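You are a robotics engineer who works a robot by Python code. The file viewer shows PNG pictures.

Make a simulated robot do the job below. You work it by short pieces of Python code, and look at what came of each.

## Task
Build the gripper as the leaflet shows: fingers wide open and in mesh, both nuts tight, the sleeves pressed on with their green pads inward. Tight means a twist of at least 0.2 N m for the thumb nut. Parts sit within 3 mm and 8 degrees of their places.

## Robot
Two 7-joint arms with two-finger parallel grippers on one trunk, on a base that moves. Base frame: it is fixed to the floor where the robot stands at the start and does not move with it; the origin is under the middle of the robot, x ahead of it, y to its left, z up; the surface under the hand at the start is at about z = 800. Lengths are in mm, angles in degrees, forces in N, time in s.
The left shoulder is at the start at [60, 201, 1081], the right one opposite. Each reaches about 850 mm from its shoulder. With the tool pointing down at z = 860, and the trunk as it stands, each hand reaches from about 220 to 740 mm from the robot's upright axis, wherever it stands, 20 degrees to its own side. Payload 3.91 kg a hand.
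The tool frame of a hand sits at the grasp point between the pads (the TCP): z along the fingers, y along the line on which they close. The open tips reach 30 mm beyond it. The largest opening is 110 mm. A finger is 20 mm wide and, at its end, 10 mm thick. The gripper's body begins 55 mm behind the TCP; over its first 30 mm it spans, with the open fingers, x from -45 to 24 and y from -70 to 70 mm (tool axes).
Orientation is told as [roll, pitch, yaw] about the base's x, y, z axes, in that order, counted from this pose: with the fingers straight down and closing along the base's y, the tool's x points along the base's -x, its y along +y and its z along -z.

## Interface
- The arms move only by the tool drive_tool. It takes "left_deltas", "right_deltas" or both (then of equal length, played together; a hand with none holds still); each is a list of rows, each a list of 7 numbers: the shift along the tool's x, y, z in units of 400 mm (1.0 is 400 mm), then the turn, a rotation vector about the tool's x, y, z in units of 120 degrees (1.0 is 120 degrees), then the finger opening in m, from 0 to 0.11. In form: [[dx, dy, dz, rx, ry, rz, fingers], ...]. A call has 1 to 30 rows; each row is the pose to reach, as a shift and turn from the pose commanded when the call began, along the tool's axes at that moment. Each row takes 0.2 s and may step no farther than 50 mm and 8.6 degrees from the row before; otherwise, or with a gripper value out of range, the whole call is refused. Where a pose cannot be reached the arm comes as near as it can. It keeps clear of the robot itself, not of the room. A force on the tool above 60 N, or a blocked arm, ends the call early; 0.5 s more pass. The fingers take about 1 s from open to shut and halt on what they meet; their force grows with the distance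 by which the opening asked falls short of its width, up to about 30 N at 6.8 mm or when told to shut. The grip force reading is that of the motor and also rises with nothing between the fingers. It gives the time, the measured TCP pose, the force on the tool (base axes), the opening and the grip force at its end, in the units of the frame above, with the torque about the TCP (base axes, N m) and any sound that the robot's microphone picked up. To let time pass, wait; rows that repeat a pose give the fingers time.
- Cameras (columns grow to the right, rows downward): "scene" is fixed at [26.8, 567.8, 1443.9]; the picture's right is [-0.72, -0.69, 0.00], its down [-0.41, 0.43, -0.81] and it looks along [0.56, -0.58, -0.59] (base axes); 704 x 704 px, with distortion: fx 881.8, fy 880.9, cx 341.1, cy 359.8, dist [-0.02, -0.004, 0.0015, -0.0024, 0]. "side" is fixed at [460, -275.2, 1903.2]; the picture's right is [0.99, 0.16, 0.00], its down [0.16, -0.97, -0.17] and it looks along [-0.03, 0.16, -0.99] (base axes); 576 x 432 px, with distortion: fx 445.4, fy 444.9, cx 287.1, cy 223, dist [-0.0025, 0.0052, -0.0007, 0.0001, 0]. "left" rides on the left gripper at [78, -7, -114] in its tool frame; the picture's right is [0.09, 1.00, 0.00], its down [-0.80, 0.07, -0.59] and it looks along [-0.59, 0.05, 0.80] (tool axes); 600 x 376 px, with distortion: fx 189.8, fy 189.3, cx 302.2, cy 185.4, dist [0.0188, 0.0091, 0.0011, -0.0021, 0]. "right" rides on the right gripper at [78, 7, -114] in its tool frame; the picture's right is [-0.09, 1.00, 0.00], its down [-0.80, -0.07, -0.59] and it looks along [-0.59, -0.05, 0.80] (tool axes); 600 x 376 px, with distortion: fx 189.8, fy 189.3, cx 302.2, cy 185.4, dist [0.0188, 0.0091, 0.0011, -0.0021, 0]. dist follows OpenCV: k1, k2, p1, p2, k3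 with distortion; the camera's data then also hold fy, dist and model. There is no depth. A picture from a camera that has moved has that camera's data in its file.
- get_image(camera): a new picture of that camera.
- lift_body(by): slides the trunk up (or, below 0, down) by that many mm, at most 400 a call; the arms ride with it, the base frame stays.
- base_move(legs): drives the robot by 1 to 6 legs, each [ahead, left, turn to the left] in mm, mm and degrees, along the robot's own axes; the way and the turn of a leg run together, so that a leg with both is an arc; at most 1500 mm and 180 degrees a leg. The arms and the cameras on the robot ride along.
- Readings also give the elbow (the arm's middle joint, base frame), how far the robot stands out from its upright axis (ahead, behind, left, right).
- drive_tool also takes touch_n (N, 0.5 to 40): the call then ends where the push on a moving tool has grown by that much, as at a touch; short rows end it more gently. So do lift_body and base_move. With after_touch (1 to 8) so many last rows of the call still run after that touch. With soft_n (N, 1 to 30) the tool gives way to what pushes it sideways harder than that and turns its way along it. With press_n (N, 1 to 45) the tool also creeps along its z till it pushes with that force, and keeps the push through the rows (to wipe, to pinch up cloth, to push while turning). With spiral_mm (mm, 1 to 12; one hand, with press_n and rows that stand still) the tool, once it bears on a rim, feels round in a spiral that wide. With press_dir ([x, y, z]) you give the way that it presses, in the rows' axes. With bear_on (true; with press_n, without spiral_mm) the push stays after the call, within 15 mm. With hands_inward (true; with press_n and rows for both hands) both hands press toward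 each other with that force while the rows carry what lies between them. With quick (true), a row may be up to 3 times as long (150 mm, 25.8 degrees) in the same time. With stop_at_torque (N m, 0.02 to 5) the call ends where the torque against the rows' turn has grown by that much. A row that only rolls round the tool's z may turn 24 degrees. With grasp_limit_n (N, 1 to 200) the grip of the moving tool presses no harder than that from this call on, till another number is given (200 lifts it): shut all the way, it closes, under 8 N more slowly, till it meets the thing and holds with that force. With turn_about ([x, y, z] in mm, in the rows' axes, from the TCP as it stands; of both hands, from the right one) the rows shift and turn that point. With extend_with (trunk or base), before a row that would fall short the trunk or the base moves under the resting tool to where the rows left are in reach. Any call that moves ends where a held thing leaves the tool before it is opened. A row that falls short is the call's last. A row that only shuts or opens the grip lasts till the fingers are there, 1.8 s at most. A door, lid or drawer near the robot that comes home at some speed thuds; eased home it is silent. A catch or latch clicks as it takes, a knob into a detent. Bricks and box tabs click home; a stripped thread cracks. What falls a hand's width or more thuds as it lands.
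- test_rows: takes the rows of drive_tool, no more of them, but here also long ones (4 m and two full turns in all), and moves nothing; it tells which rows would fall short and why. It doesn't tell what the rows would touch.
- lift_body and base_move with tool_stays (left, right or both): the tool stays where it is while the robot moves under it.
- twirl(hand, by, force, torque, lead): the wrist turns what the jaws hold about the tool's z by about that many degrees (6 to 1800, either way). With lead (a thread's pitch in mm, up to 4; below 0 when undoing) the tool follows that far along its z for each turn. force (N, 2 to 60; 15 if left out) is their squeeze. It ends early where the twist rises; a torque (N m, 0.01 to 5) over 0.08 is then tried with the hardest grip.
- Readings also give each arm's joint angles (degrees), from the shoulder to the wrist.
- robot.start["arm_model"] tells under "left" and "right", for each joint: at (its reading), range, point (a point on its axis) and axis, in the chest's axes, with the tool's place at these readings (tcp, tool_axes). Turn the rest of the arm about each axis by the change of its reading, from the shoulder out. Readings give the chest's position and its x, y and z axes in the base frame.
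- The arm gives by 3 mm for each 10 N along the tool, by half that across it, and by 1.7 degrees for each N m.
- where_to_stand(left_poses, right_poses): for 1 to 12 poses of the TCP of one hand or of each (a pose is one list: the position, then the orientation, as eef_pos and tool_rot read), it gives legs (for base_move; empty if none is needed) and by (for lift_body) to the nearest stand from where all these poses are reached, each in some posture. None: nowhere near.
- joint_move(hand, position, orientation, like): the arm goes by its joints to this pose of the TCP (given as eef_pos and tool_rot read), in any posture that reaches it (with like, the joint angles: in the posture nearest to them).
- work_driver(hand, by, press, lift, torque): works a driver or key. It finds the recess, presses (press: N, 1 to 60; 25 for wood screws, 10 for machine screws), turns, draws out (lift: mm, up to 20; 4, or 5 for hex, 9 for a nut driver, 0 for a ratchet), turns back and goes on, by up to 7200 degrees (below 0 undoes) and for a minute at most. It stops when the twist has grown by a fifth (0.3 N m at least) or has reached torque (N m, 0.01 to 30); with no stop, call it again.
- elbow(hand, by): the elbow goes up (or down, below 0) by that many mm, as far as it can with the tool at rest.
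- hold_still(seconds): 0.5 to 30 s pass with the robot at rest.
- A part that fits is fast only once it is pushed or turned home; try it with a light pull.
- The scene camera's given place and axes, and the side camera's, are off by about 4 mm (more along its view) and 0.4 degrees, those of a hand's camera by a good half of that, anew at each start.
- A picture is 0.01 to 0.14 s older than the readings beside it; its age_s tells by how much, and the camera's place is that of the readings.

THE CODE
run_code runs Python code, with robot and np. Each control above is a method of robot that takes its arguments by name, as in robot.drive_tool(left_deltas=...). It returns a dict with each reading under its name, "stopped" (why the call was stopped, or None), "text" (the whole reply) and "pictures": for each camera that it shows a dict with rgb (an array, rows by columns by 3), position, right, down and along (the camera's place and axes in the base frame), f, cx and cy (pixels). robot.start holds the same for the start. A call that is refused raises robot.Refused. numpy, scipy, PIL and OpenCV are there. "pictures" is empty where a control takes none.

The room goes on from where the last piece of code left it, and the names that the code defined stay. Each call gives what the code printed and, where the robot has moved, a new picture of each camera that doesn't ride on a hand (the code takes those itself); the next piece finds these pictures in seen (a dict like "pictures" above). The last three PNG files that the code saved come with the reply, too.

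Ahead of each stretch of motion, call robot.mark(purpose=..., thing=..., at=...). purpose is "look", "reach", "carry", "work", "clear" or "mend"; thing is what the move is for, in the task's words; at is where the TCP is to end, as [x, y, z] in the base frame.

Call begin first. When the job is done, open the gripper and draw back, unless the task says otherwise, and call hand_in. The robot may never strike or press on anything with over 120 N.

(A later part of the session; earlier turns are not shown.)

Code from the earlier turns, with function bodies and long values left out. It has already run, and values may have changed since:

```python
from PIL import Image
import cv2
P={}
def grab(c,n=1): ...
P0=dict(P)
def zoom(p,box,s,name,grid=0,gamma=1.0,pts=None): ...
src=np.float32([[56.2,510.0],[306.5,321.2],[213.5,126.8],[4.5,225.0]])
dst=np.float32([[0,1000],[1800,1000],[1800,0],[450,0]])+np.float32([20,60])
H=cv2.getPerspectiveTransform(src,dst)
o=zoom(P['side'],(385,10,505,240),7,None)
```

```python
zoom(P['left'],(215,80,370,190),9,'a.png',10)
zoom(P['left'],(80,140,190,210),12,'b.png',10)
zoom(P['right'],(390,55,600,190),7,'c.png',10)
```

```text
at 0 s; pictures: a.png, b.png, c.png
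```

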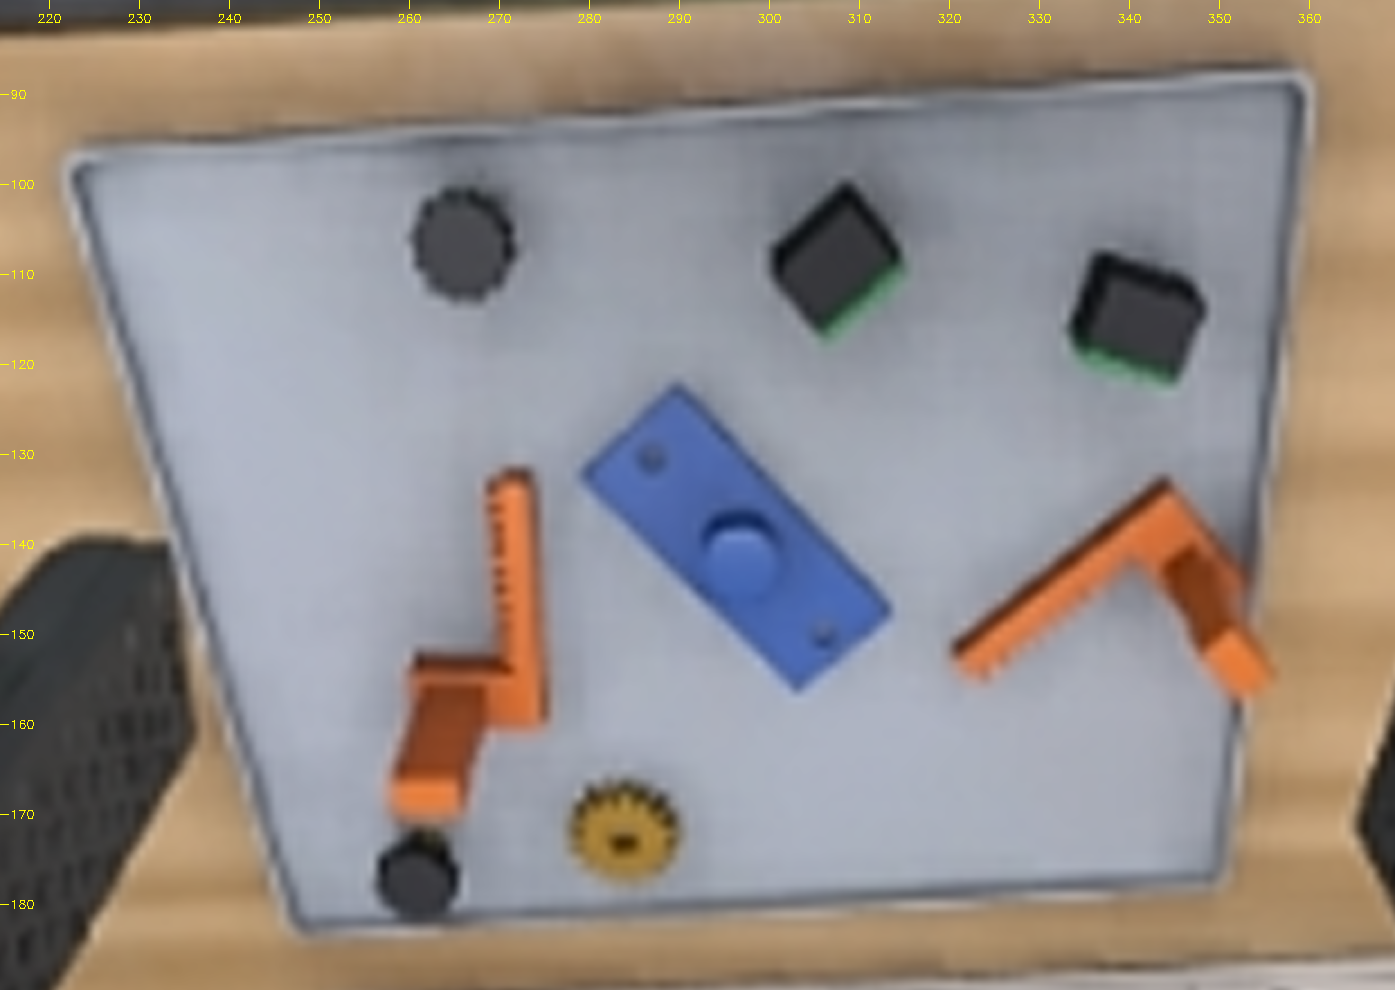

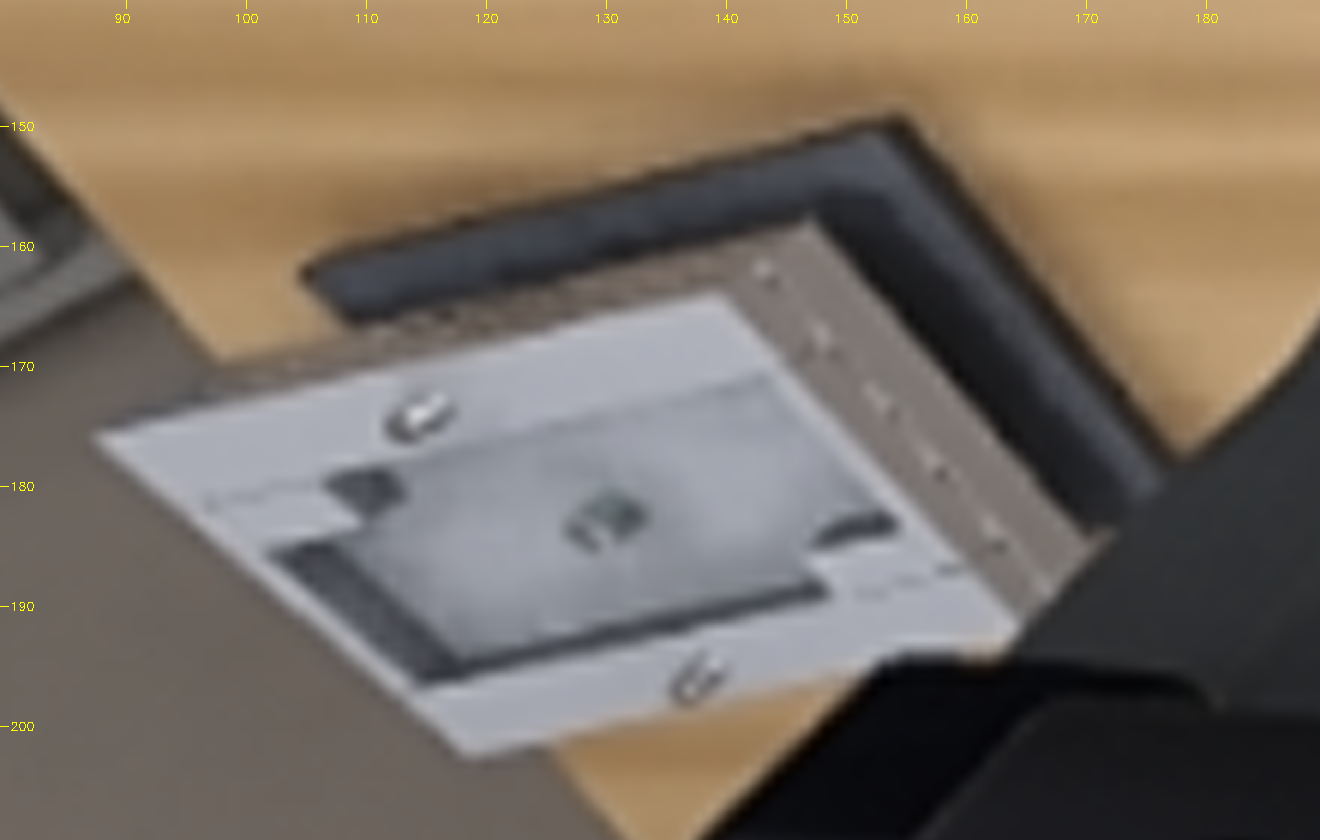

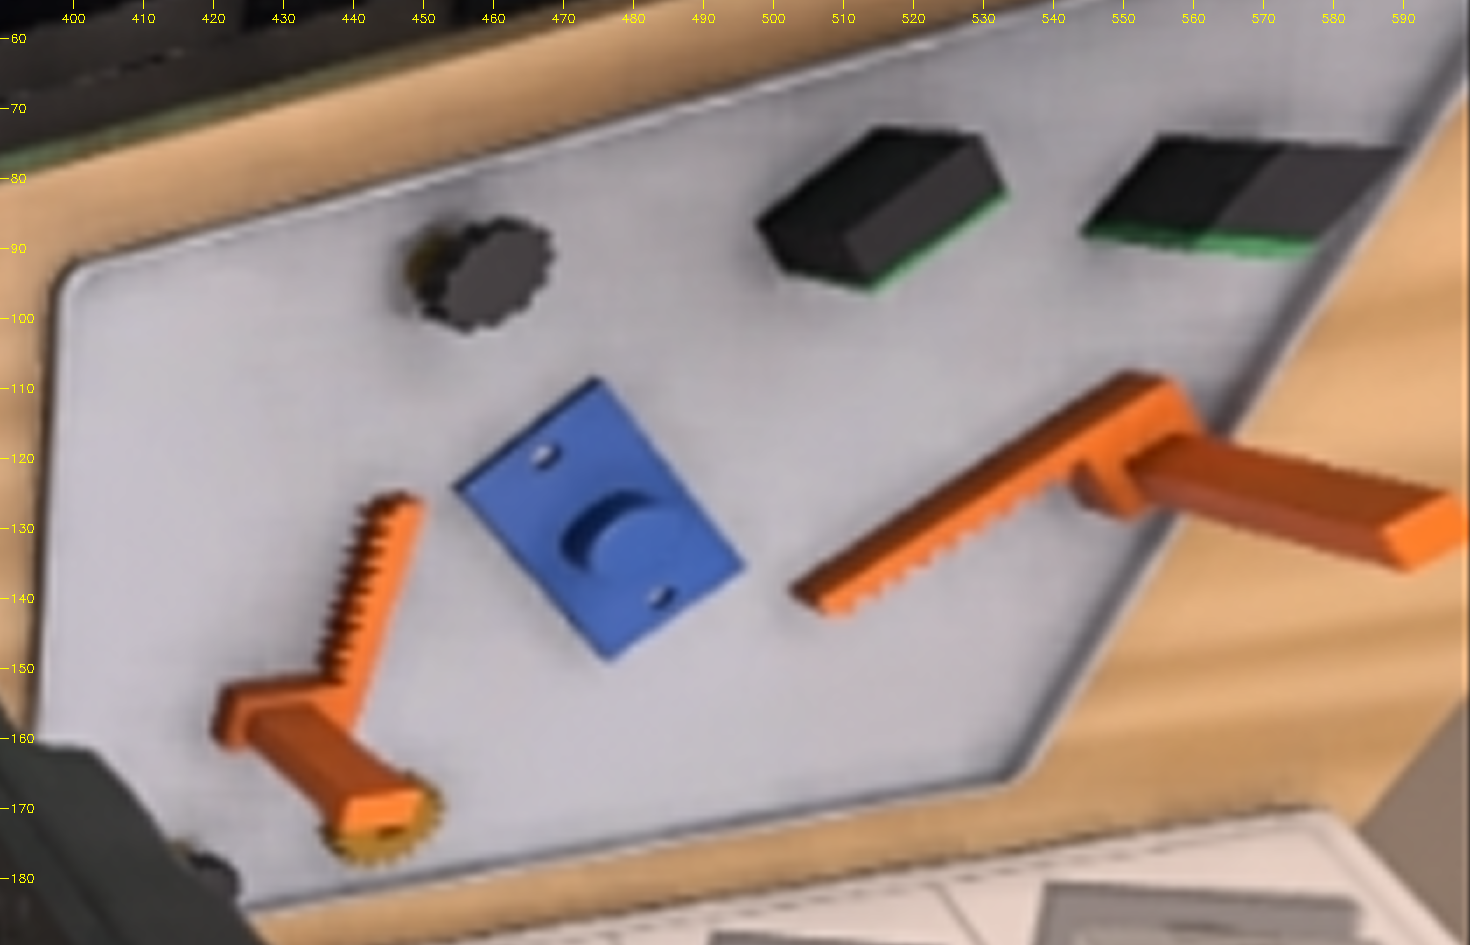

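```python
from scipy.spatial.transform import Rotation as Rot
from scipy.optimize import least_squares
np.set_printoptions(precision=2,suppress=True,linewidth=160)
def camR(p):
    R=np.array([p['right'],p['down'],p['along']],float).T
    u,s,v=np.linalg.svd(R); return u@v
def mkcam(p,d=np.zeros(6)):
    R=camR(p)
    return dict(R=R@Rot.from_rotvec(np.radians(d[3:])).as_matrix(),c=np.array(p['position'],float)+R@d[:3],f=p['f'],fy=p['fy'],cx=p['cx'],cy=p['cy'],dist=np.array(p['dist']))
def proj(C,X):
    X=np.asarray(X,float); q=(X-C['c'])@C['R']
    x=q[...,0]/q[...,2]; y=q[...,1]/q[...,2]; k1,k2,p1,p2,k3=C['dist']; r2=x*x+y*y
    g=1+k1*r2+k2*r2*r2+k3*r2**3
    xd=x*g+2*p1*x*y+p2*(r2+2*x*x); yd=y*g+p1*(r2+2*y*y)+2*p2*x*y
    return np.stack([C['f']*xd+C['cx'],C['fy']*yd+C['cy']],-1)
def ray(C,uv):
    uv=np.asarray(uv,float); xd=(uv[...,0]-C['cx'])/C['f']; yd=(uv[...,1]-C['cy'])/C['fy']; x=xd.copy(); y=yd.copy()
    k1,k2,p1,p2,k3=C['dist']
    for i in range(30):
        r2=x*x+y*y; g=1+k1*r2+k2*r2*r2+k3*r2**3
        x=(xd-(2*p1*x*y+p2*(r2+2*x*x)))/g; y=(yd-(p1*(r2+2*y*y)+2*p2*x*y))/g
    d=np.stack([x,y,np.ones_like(x)],-1)@C['R'].T
    return d/np.linalg.norm(d,axis=-1,keepdims=True)
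def onz(C,uv,z):
    d=ray(C,uv); t=(z-C['c'][2])/d[...,2]; return C['c']+d*t[...,None]
def Z(box,s): return lambda X,Y: np.array([box[0]+(X+0.5)/s-0.5, box[1]+(Y+0.5)/s-0.5])
sH=Z((415,170),9); dH=Z((315,305),12); sT=Z((220,320),5); dT=Z((275,95),9); lT=Z((215,80),9); lH=Z((80,140),12); rT=Z((390,55),7)
obs={
'H_far_right':dict(scene=sH(494,141),side=dH(908,935),left=lH(468,760)),
'H_near_right':dict(scene=sH(1052,251),side=dH(411,1029),left=lH(90,437)),
'H_near_left':dict(scene=sH(805,657),side=dH(256,233),left=lH(720,293)),
'H_far_left':dict(scene=sH(204,534),side=dH(738,143)),
'H_in_far_right':dict(scene=sH(597,183),side=dH(791,919),left=lH(420,689)),
'H_blockL':dict(scene=sH(469,477),side=dH(613,350),left=lH(805,553)),
'H_blockR':dict(scene=sH(800,298),side=dH(549,812)),
'cov_a':dict(scene=sT(404,559),side=dT(644,604),left=lT(797,692),right=rT(608,661)),
'cov_b':dict(scene=sT(411,686),side=dT(554,497),left=lT(894,609),right=rT(746,566)),
'cov_c':dict(scene=sT(854,665),side=dT(298,697),left=lT(678,386),right=rT(602,378)),
'cov_d':dict(scene=sT(834,541),side=dT(386,803),left=lT(580,474),right=rT(459,489)),
'cov_h1':dict(scene=sT(453,617),side=dT(572,567),left=lT(823,635),right=rT(664,598)),
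'cov_h2':dict(scene=sT(798,601),side=dT(369,725),left=lT(652,459),right=rT(546,457)),
'cov_knob':dict(scene=sT(626,575),side=dT(475,637),left=lT(741,563)),
'nut1':dict(scene=sT(1159,546),side=dT(141,850),left=lT(463,248),right=rT(494,274)),
'nut2':dict(scene=sT(550,124),side=dT(848,1031),left=lT(417,882)),
'gear':dict(scene=sT(397,315),side=dT(819,800),left=lT(624,842)),
'postA':dict(scene=sT(709,98),side=dT(651,911),left=lT(426,799),right=rT(382,810)),
'postB':dict(scene=sT(163,717),side=dT(537,108),left=lT(1241,669),right=rT(1430,531)),
'slv1':dict(scene=sT(881,778),side=dT(177,519),left=lT(833,272),right=rT(922,209)),
'slv2':dict(scene=sT(569,983),side=dT(252,238),left=lT(1140,327)),
}
names=list(obs); cams=['scene','side','left','right']
def tri(Cs,o):
    A=np.zeros((3,3)); b=np.zeros(3)
    for c,uv in o.items():
        d=ray(Cs[c],uv); M=np.eye(3)-np.outer(d,d); A+=M; b+=M@Cs[c]['c']
    return np.linalg.solve(A,b)
C0={c:mkcam(P0[c]) for c in cams}
X0=np.array([tri(C0,obs[n]) for n in names])
sig={'scene':[3,3,5,.3,.3,.3],'side':[3,3,5,.3,.3,.3],'left':[2,2,2.5,.2,.2,.2],'right':[2,2,2.5,.2,.2,.2]}
def res(x):
    Cs={c:mkcam(P0[c],x[6*i:6*i+6]) for i,c in enumerate(cams)}
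    X=x[24:].reshape(-1,3); r=[]
    for n,Xi in zip(names,X):
        for c,uv in obs[n].items(): r+=list((proj(Cs[c],Xi)-uv)/0.3)
    for i,c in enumerate(cams): r+=list(x[6*i:6*i+6]/sig[c])
    r+=list((X[:7,2]-X[:7,2].mean())/0.1); r+=list((X[7:13,2]-X[7:13,2].mean())/0.1)
    return np.array(r)
s=least_squares(res,np.r_[np.zeros(24),X0.ravel()])
print(s.cost,s.x[:24].reshape(4,6))
D0={c:s.x[6*i:6*i+6] for i,c in enumerate(cams)}
C={c:mkcam(P0[c],D0[c]) for c in cams}
XX=dict(zip(names,s.x[24:].reshape(-1,3)))
for n in names: print(n,XX[n],{c:np.round(proj(C[c],XX[n])-uv,1) for c,uv in obs[n].items()})
```

```text
28.630547529394754 [[ 0.    1.6  -3.91 -0.59  0.16 -0.06]
 [-2.06 -0.29  0.07 -0.29 -0.2   0.09]
 [-1.8   1.41  1.13 -0.2   0.08  0.03]
 [ 0.98 -0.23 -0.15  0.1   0.14  0.  ]]
H_far_right [ 710.08 -429.39  871.47] {'scene': array([-0.1,  0.1]), 'side': array([0. , 0.2]), 'left': array([ 0.1, -0.2])}
H_near_right [ 621.43 -460.21  871.46] {'scene': array([-0., -0.]), 'side': array([-0.1,  0.1]), 'left': array([ 0.1, -0. ])}
H_near_left [ 573.12 -322.23  871.46] {'scene': array([-0.2, -0. ]), 'side': array([-0.1,  0. ]), 'left': array([-0.1, -0.2])}
H_far_left [ 660.7  -291.    871.44] {'scene': array([ 0. , -0.2]), 'side': array([-0.1, -0.2])}
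H_in_far_right [ 688.69 -429.46  871.46] {'scene': array([ 0.2, -0.1]), 'side': array([ 0.2, -0. ]), 'left': array([ 0.2, -0. ])}
H_blockL [ 642.34 -332.6   871.45] {'scene': array([-0. ,  0.1]), 'side': array([-0. , -0.2]), 'left': array([-0.3,  0.3])}
H_blockR [ 641.17 -417.99  871.46] {'scene': array([-0.1, -0. ]), 'side': array([-0.2,  0.1])}
cov_a [549.33  79.47 810.05] {'scene': array([ 0.1, -0.1]), 'side': array([ 0. , -0.2]), 'left': array([0.1, 0.1]), 'right': array([-0.1, -0.1])}
cov_b [519.71 106.27 810.03] {'scene': array([ 0.1, -0.2]), 'side': array([-0. , -0.1]), 'left': array([0. , 0.4]), 'right': array([ 0.2, -0.1])}
cov_c [456.83  37.47 810.04] {'scene': array([ 0. , -0.2]), 'side': array([ 0. , -0.2]), 'left': array([-0.1, -0. ]), 'right': array([ 0.1, -0. ])}
cov_d [485.78  10.64 810.04] {'scene': array([ 0.1, -0.1]), 'side': array([-0. , -0.1]), 'left': array([-0.1,  0.4]), 'right': array([ 0.2, -0.1])}
cov_h1 [528.18  85.84 810.1 ] {'scene': array([-0.1,  0.3]), 'side': array([0.1, 0.3]), 'left': array([ 0.2, -0.2]), 'right': array([-0.4, -0.1])}
cov_h2 [478.32  31.23 810.09] {'scene': array([-0.1,  0.3]), 'side': array([0.2, 0.3]), 'left': array([-0., -0.]), 'right': array([-0.2, -0.1])}
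cov_knob [503.07  58.66 820.37] {'scene': array([-0., -0.]), 'side': array([-0.,  0.]), 'left': array([-0., -0.])}
nut1 [420.64 -18.06 829.59] {'scene': array([0.1, 0.1]), 'side': array([-0.1, -0.1]), 'left': array([-0.1,  0.2]), 'right': array([0.1, 0.2])}
nut2 [619.11 -38.06 829.9 ] {'scene': array([0.1, 0.1]), 'side': array([ 0.1, -0.2]), 'left': array([-0.2,  0.4])}
gear [604.38  27.8  817.79] {'scene': array([-0., -0.]), 'side': array([-0.,  0.]), 'left': array([ 0., -0.])}
postA [556.96 -24.82 875.3 ] {'scene': array([-0.1, -0.1]), 'side': array([-0.1,  0. ]), 'left': array([ 0. , -0.1]), 'right': array([-0. , -0.1])}
postB [496.48 191.87 874.91] {'scene': array([-0.2, -0. ]), 'side': array([ 0.1, -0.1]), 'left': array([-0.5, -0.5]), 'right': array([0.1, 0.1])}
slv1 [416.57  76.66 831.58] {'scene': array([0.2, 0. ]), 'side': array([ 0.2, -0.2]), 'left': array([ 0.1, -0.2]), 'right': array([-0. ,  0.2])}
slv2 [423.53 158.67 831.61] {'scene': array([-0.1, -0.1]), 'side': array([-0.4,  0.6]), 'left': array([ 0.5, -0. ])}
at 0 s; pictures: none, as the robot has not moved
```

```python
def Rz(a): return Rot.from_euler('z',a,degrees=True).as_matrix()
def ortho(p,Cc,o,yaw,z,xr,yr,s,grid=10,gamma=1.0,lines=False):
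    # top view at height z, in frame with origin o and x axis at yaw; x right, y up
    xs=xr[0]+(np.arange(int((xr[1]-xr[0])*s))+0.5)/s; ys=yr[1]-(np.arange(int((yr[1]-yr[0])*s))+0.5)/s
    gx,gy=np.meshgrid(xs,ys); L=np.stack([gx,gy,np.zeros_like(gx)],-1)@Rz(yaw).T+np.array([o[0],o[1],z])
    uv=proj(Cc,L).astype(np.float32)
    im=cv2.remap(p['rgb'],uv[...,0],uv[...,1],cv2.INTER_CUBIC)
    if gamma!=1: im=(255*(im/255.)**gamma).astype(np.uint8)
    if grid:
        for x in np.arange(np.ceil(xr[0]/grid)*grid,xr[1],grid):
            X=int((x-xr[0])*s); cv2.line(im,(X,0),(X,8),(255,255,0),1); cv2.putText(im,'%g'%x,(X-10,22),0,0.4,(255,255,0),1)
            for y in np.arange(np.ceil(yr[0]/grid)*grid,yr[1],grid):
                cv2.circle(im,(X,int((yr[1]-y)*s)),1,(255,0,255),-1)
        for y in np.arange(np.ceil(yr[0]/grid)*grid,yr[1],grid):
            Y=int((yr[1]-y)*s); cv2.line(im,(0,Y),(8,Y),(255,255,0),1); cv2.putText(im,'%g'%y,(10,Y+4),0,0.4,(255,255,0),1)
    return im
def save(im,n): Image.fromarray(im).save(n)
Hc=np.mean([XX[n] for n in names[:4]],0); 
v=(XX['H_far_right']-XX['H_far_left'])+(XX['H_near_right']-XX['H_near_left']); Hyaw=np.degrees(np.arctan2(v[1],v[0])); print(Hc,Hyaw,np.linalg.norm(v)/2)
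# housing frame: x to the right end (as in leaflet), y away from robot
save(np.vstack([ortho(P0[c],C[c],Hc,Hyaw,Hc[2],(-80,80),(-50,50),7) for c in ['scene','side']]),'a.png')
tz=806
ims=[]
for n,yaw in [('postA',4),('postB',141)]:
    ims.append(np.hstack([ortho(P0[c],C[c],XX[n],yaw,818,(-80,20),(-25,35),7) for c in ['scene','side']]))
save(np.vstack(ims),'b.png')
save(np.hstack([ortho(P0[c],C[c],XX['gear'],0,XX['gear'][2],(-25,25),(-25,25),14,5,0.7) for c in ['scene','side']]),'c.png')
```

```text
[ 641.33 -375.7   871.46] -70.53237927586731 146.5645668442429
at 0 s; pictures: a.png, b.png, c.png
```

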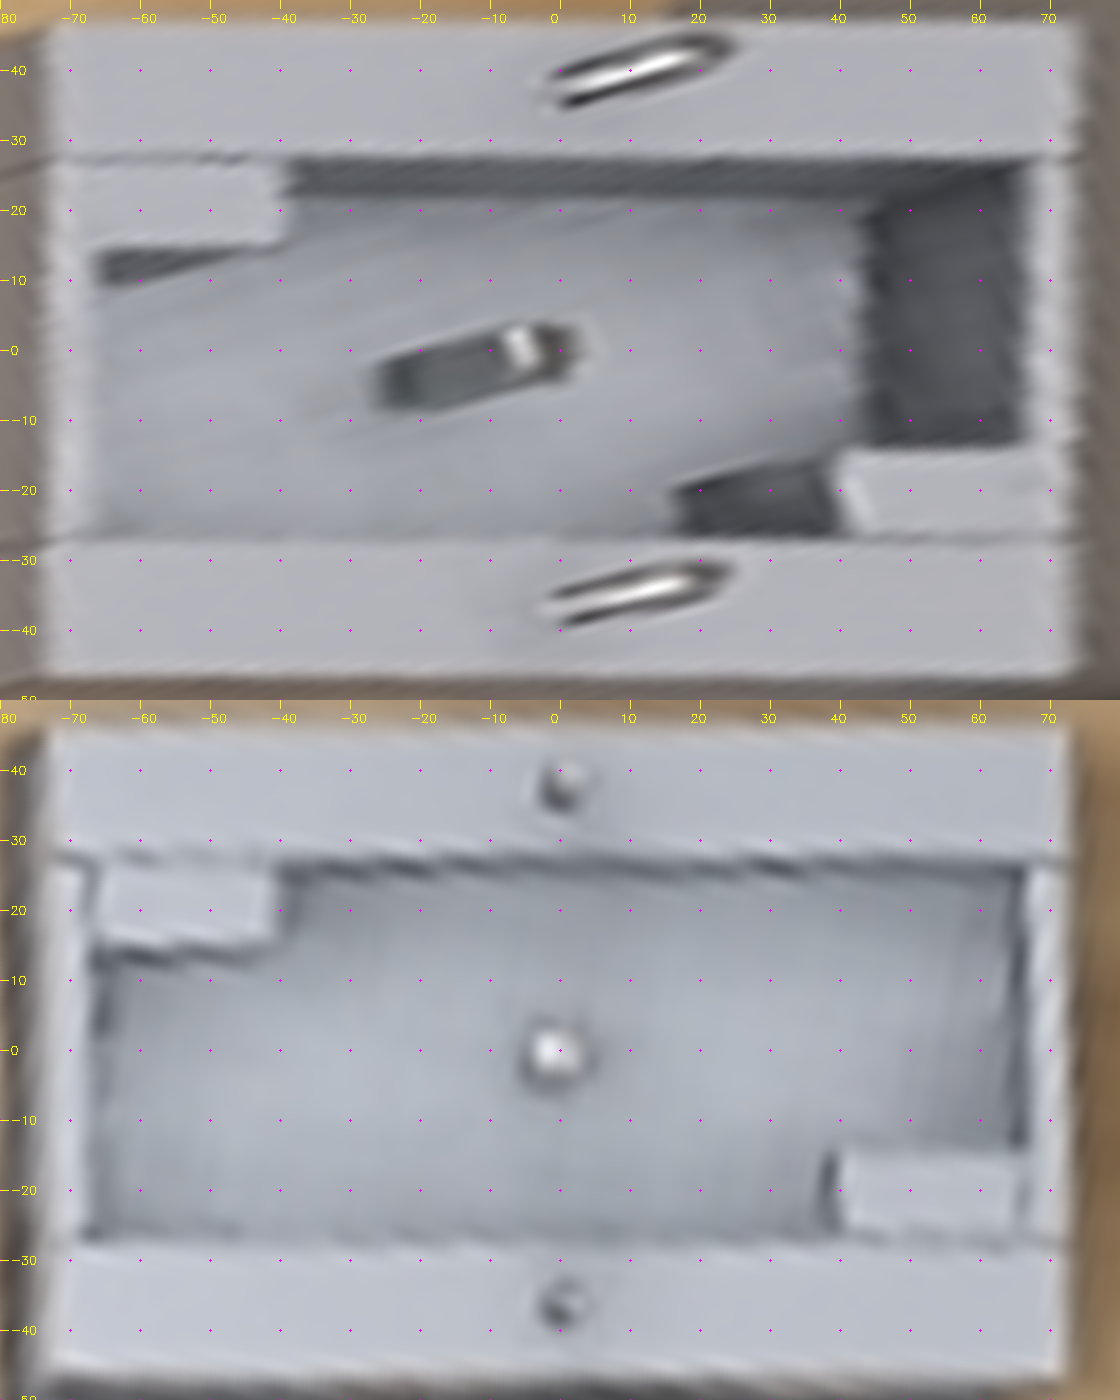

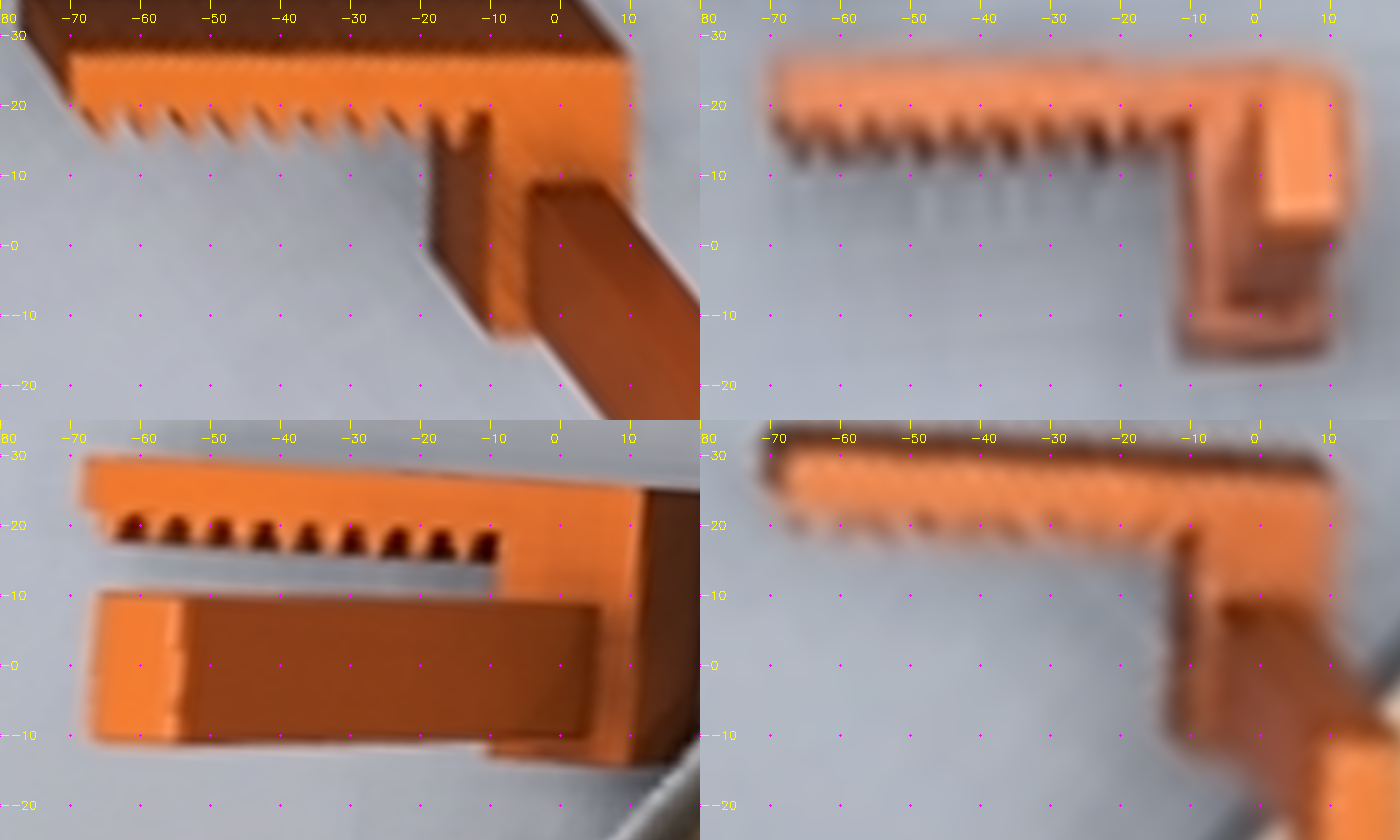

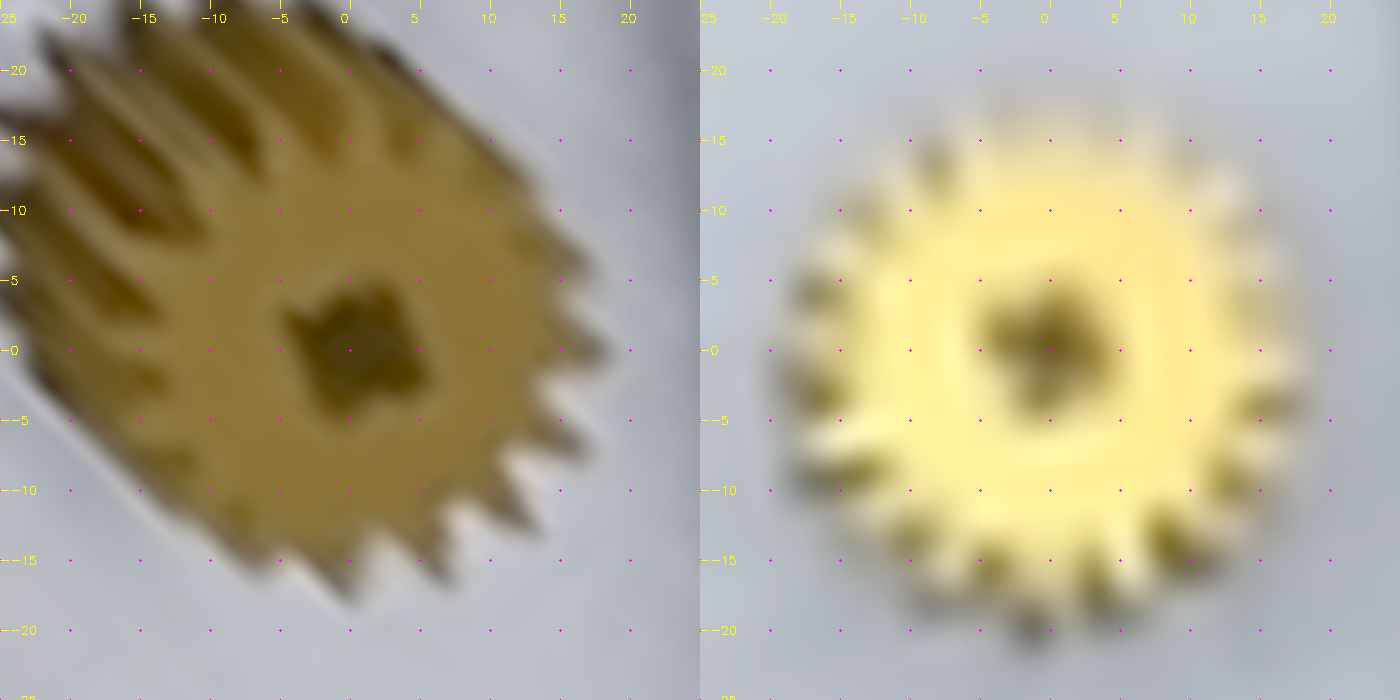

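```python
print(robot.start['text'])
for n,uv,z in [('table fl',(270,68),800),('table nr',(267,405),800),('table fr',(440,408),800),('base front',(250,200),250),('base front',(250,200),150),('desk',(318,66),750),('rover wheel',(440,262),830),('rover',(445,330),900),('driver',(466,300),1000),('leaf bottom',(395,232),800),('leaf top',(503,215),1000)]:
    print(n,onz(C['side'],np.array(uv,float),z))
print('tri leaf top',tri(C,dict(scene=np.array([207.5,100.5]),side=np.array([504.5,213.5]))))
print('tri driver',tri(C,dict(scene=np.array([246.5,53.5]),side=np.array([480,239.]))))
zoom(P0['side'],(0,0,576,432),3,'a.png',20,0.7)
def poses(hand):
    L=[[604,28,838,0,0,11],[557,-25,860,0,0,4],[496,192,860,0,0,138],[503,58,842,0,0,-42],[420,-18,850,0,0,0],[619,-38,850,0,0,0],[416,77,845,0,0,40],[423,159,845,0,0,0],
       [641,-376,960,0,0,19],[660,-430,960,0,0,-70],[622,-322,960,0,0,109],[676,-363,960,0,0,19]]
    return L
print(robot.where_to_stand(right_poses=poses('right')))
print(robot.where_to_stand(left_poses=poses('left')))
```

```text
t: 0.0
left_eef_pos: [372.0, 61.9, 1172.4]
left_tool_rot: [0.1, 0.1, 0.0]
left_wrist_force: [0.4, -0.8, 0.4]
left_torque: [0.0, -0.01, 0.04]
left_gripper_width: 110.0
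left_finger_force: 0.0
left_joint angles: [-36.2, 15.5, 0.7, 92.1, -16.2, 84.9, 40.1]
left_elbow: [135.2, 262.5, 1403.4]
right_eef_pos: [398.1, -309.5, 1101.8]
right_tool_rot: [0.0, 0.1, -0.1]
right_wrist_force: [0.7, -0.3, 0.7]
right_torque: [-0.02, 0.0, 0.0]
right_gripper_width: 110.0
right_finger_force: 0.1
right_joint angles: [-10.6, 6.6, -16.0, 99.6, -19.0, 73.0, 0.2]
right_elbow: [97.5, -308.0, 1400.3]
trunk travel left (down, up): [-525.0, 65.0]
robot x, y, heading: [-0.1, 0.1, 0.2]
stands out: [443.0, 287.0, 335.0, 380.0]
chest position: [2.1, 0.2, 1081.3]
chest axes: [[1.0, 0.0, -0.0013], [0.0, 1.0, 0.0005], [0.0013, -0.0005, 1.0]]
table fl [315.2  306.57 800.  ]
table nr [ 447.22 -535.98  800.  ]
table fr [ 849.75 -478.49  800.  ]
base front [256.8   54.11 250.  ]
base front [244.63  74.03 150.  ]
desk [439.64 359.51 750.  ]
rover wheel [ 804.64 -140.41  830.  ]
rover [ 808.26 -296.18  900.  ]
driver [ 808.75 -229.25 1000.  ]
leaf bottom [695.64 -79.49 800.  ]
leaf top [ 867.57  -45.25 1000.  ]
tri leaf top [ 839.72  -59.08 1066.2 ]
tri driver [ 796.27 -110.43 1111.54]
{'stopped': None, 'text': 'legs: [[75.0, 0.0, 0.0], [0.0, 0.0, 30.0]]\nby: 0.0', 'legs': [[75.0, 0.0, 0.0], [0.0, 0.0, 30.0]], 'by': 0.0, 'pictures': {}}
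{'stopped': None, 'text': 'legs: [[150.0, -375.0, 0.0]]\nby: 0.0', 'legs': [[150.0, -375.0, 0.0]], 'by': 0.0, 'pictures': {}}
at 0 s; pictures: scene, side, a.png
```

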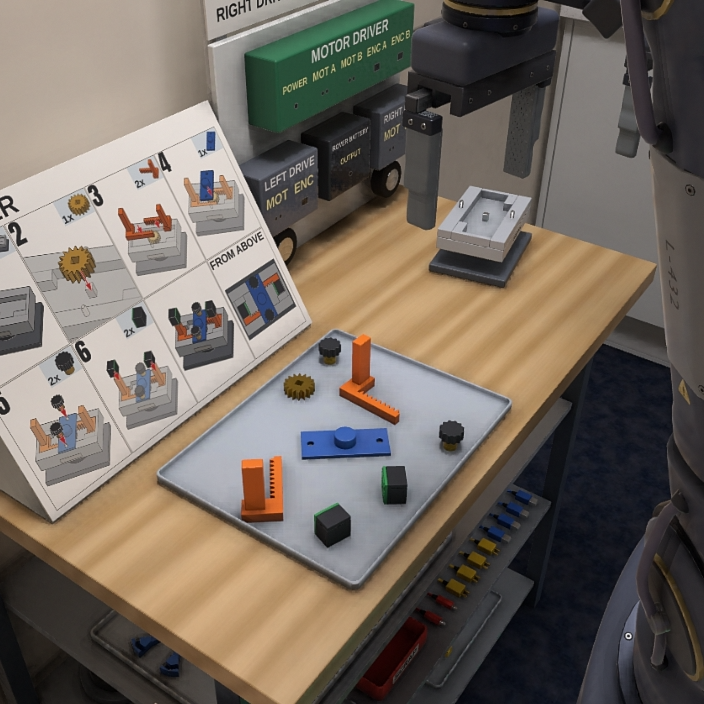

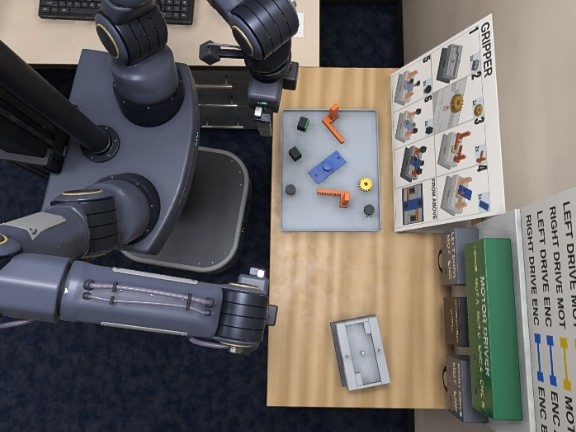

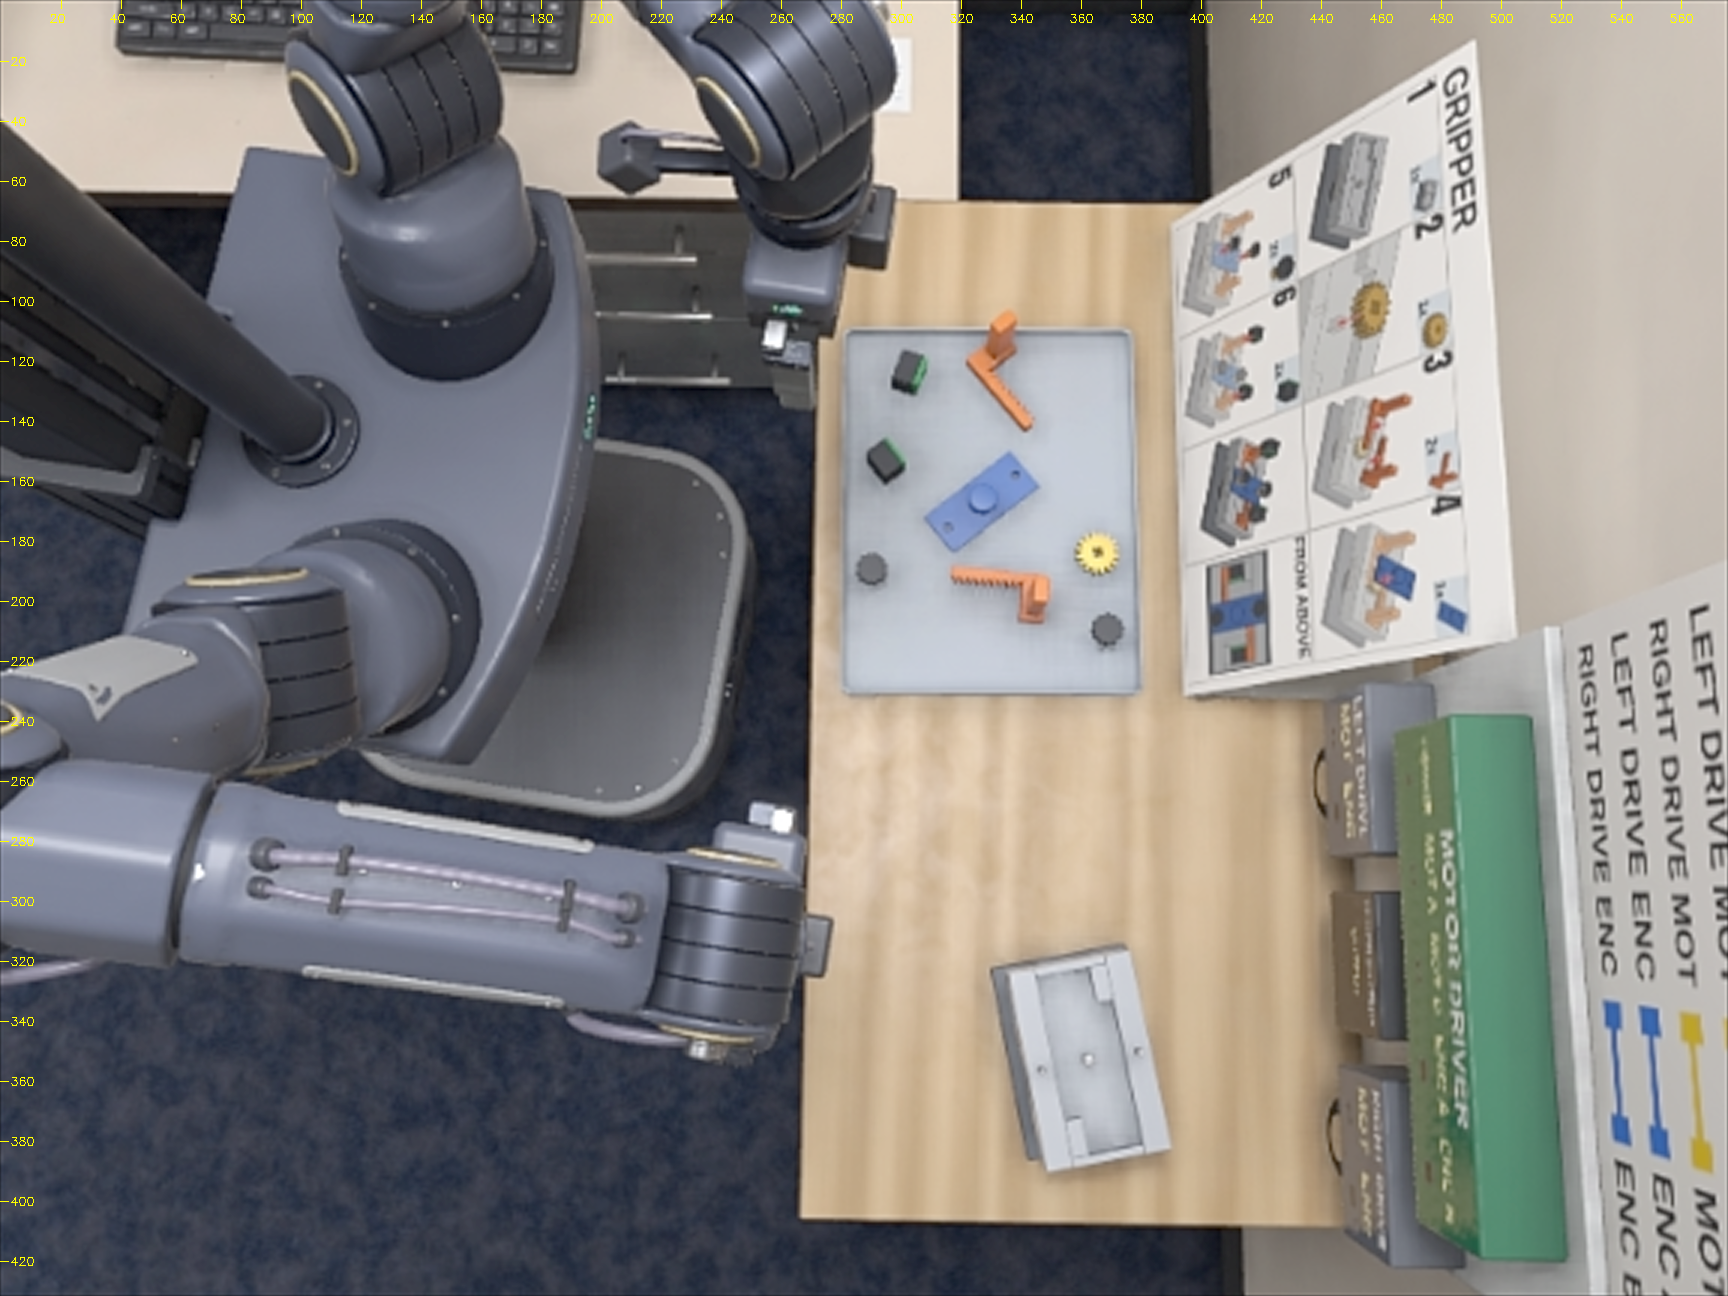

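```python
def topview(c,z,s=0.55,xr=(-400,1200),yr=(-1400,600)):
    p=P0[c]; Cc=C[c]
    im=ortho(p,Cc,(0,0),0,z,xr,yr,s,200,0.55)
    xs=xr[0]+(np.arange(im.shape[1])+0.5)/s; ys=yr[1]-(np.arange(im.shape[0])+0.5)/s
    gx,gy=np.meshgrid(xs,ys); q=(np.stack([gx,gy,z+0*gx],-1)-Cc['c'])@Cc['R']
    im[q[...,2]<100]=0
    return im
save(np.hstack([topview('right',0),topview('left',0)]),'a.png')
zoom(P0['right'],(180,0,600,240),4,'b.png',20,0.6)
zoom(P0['scene'],(300,330,704,704),3,'c.png',20,0.6)
```

```text
at 0 s; pictures: a.png, b.png, c.png
```

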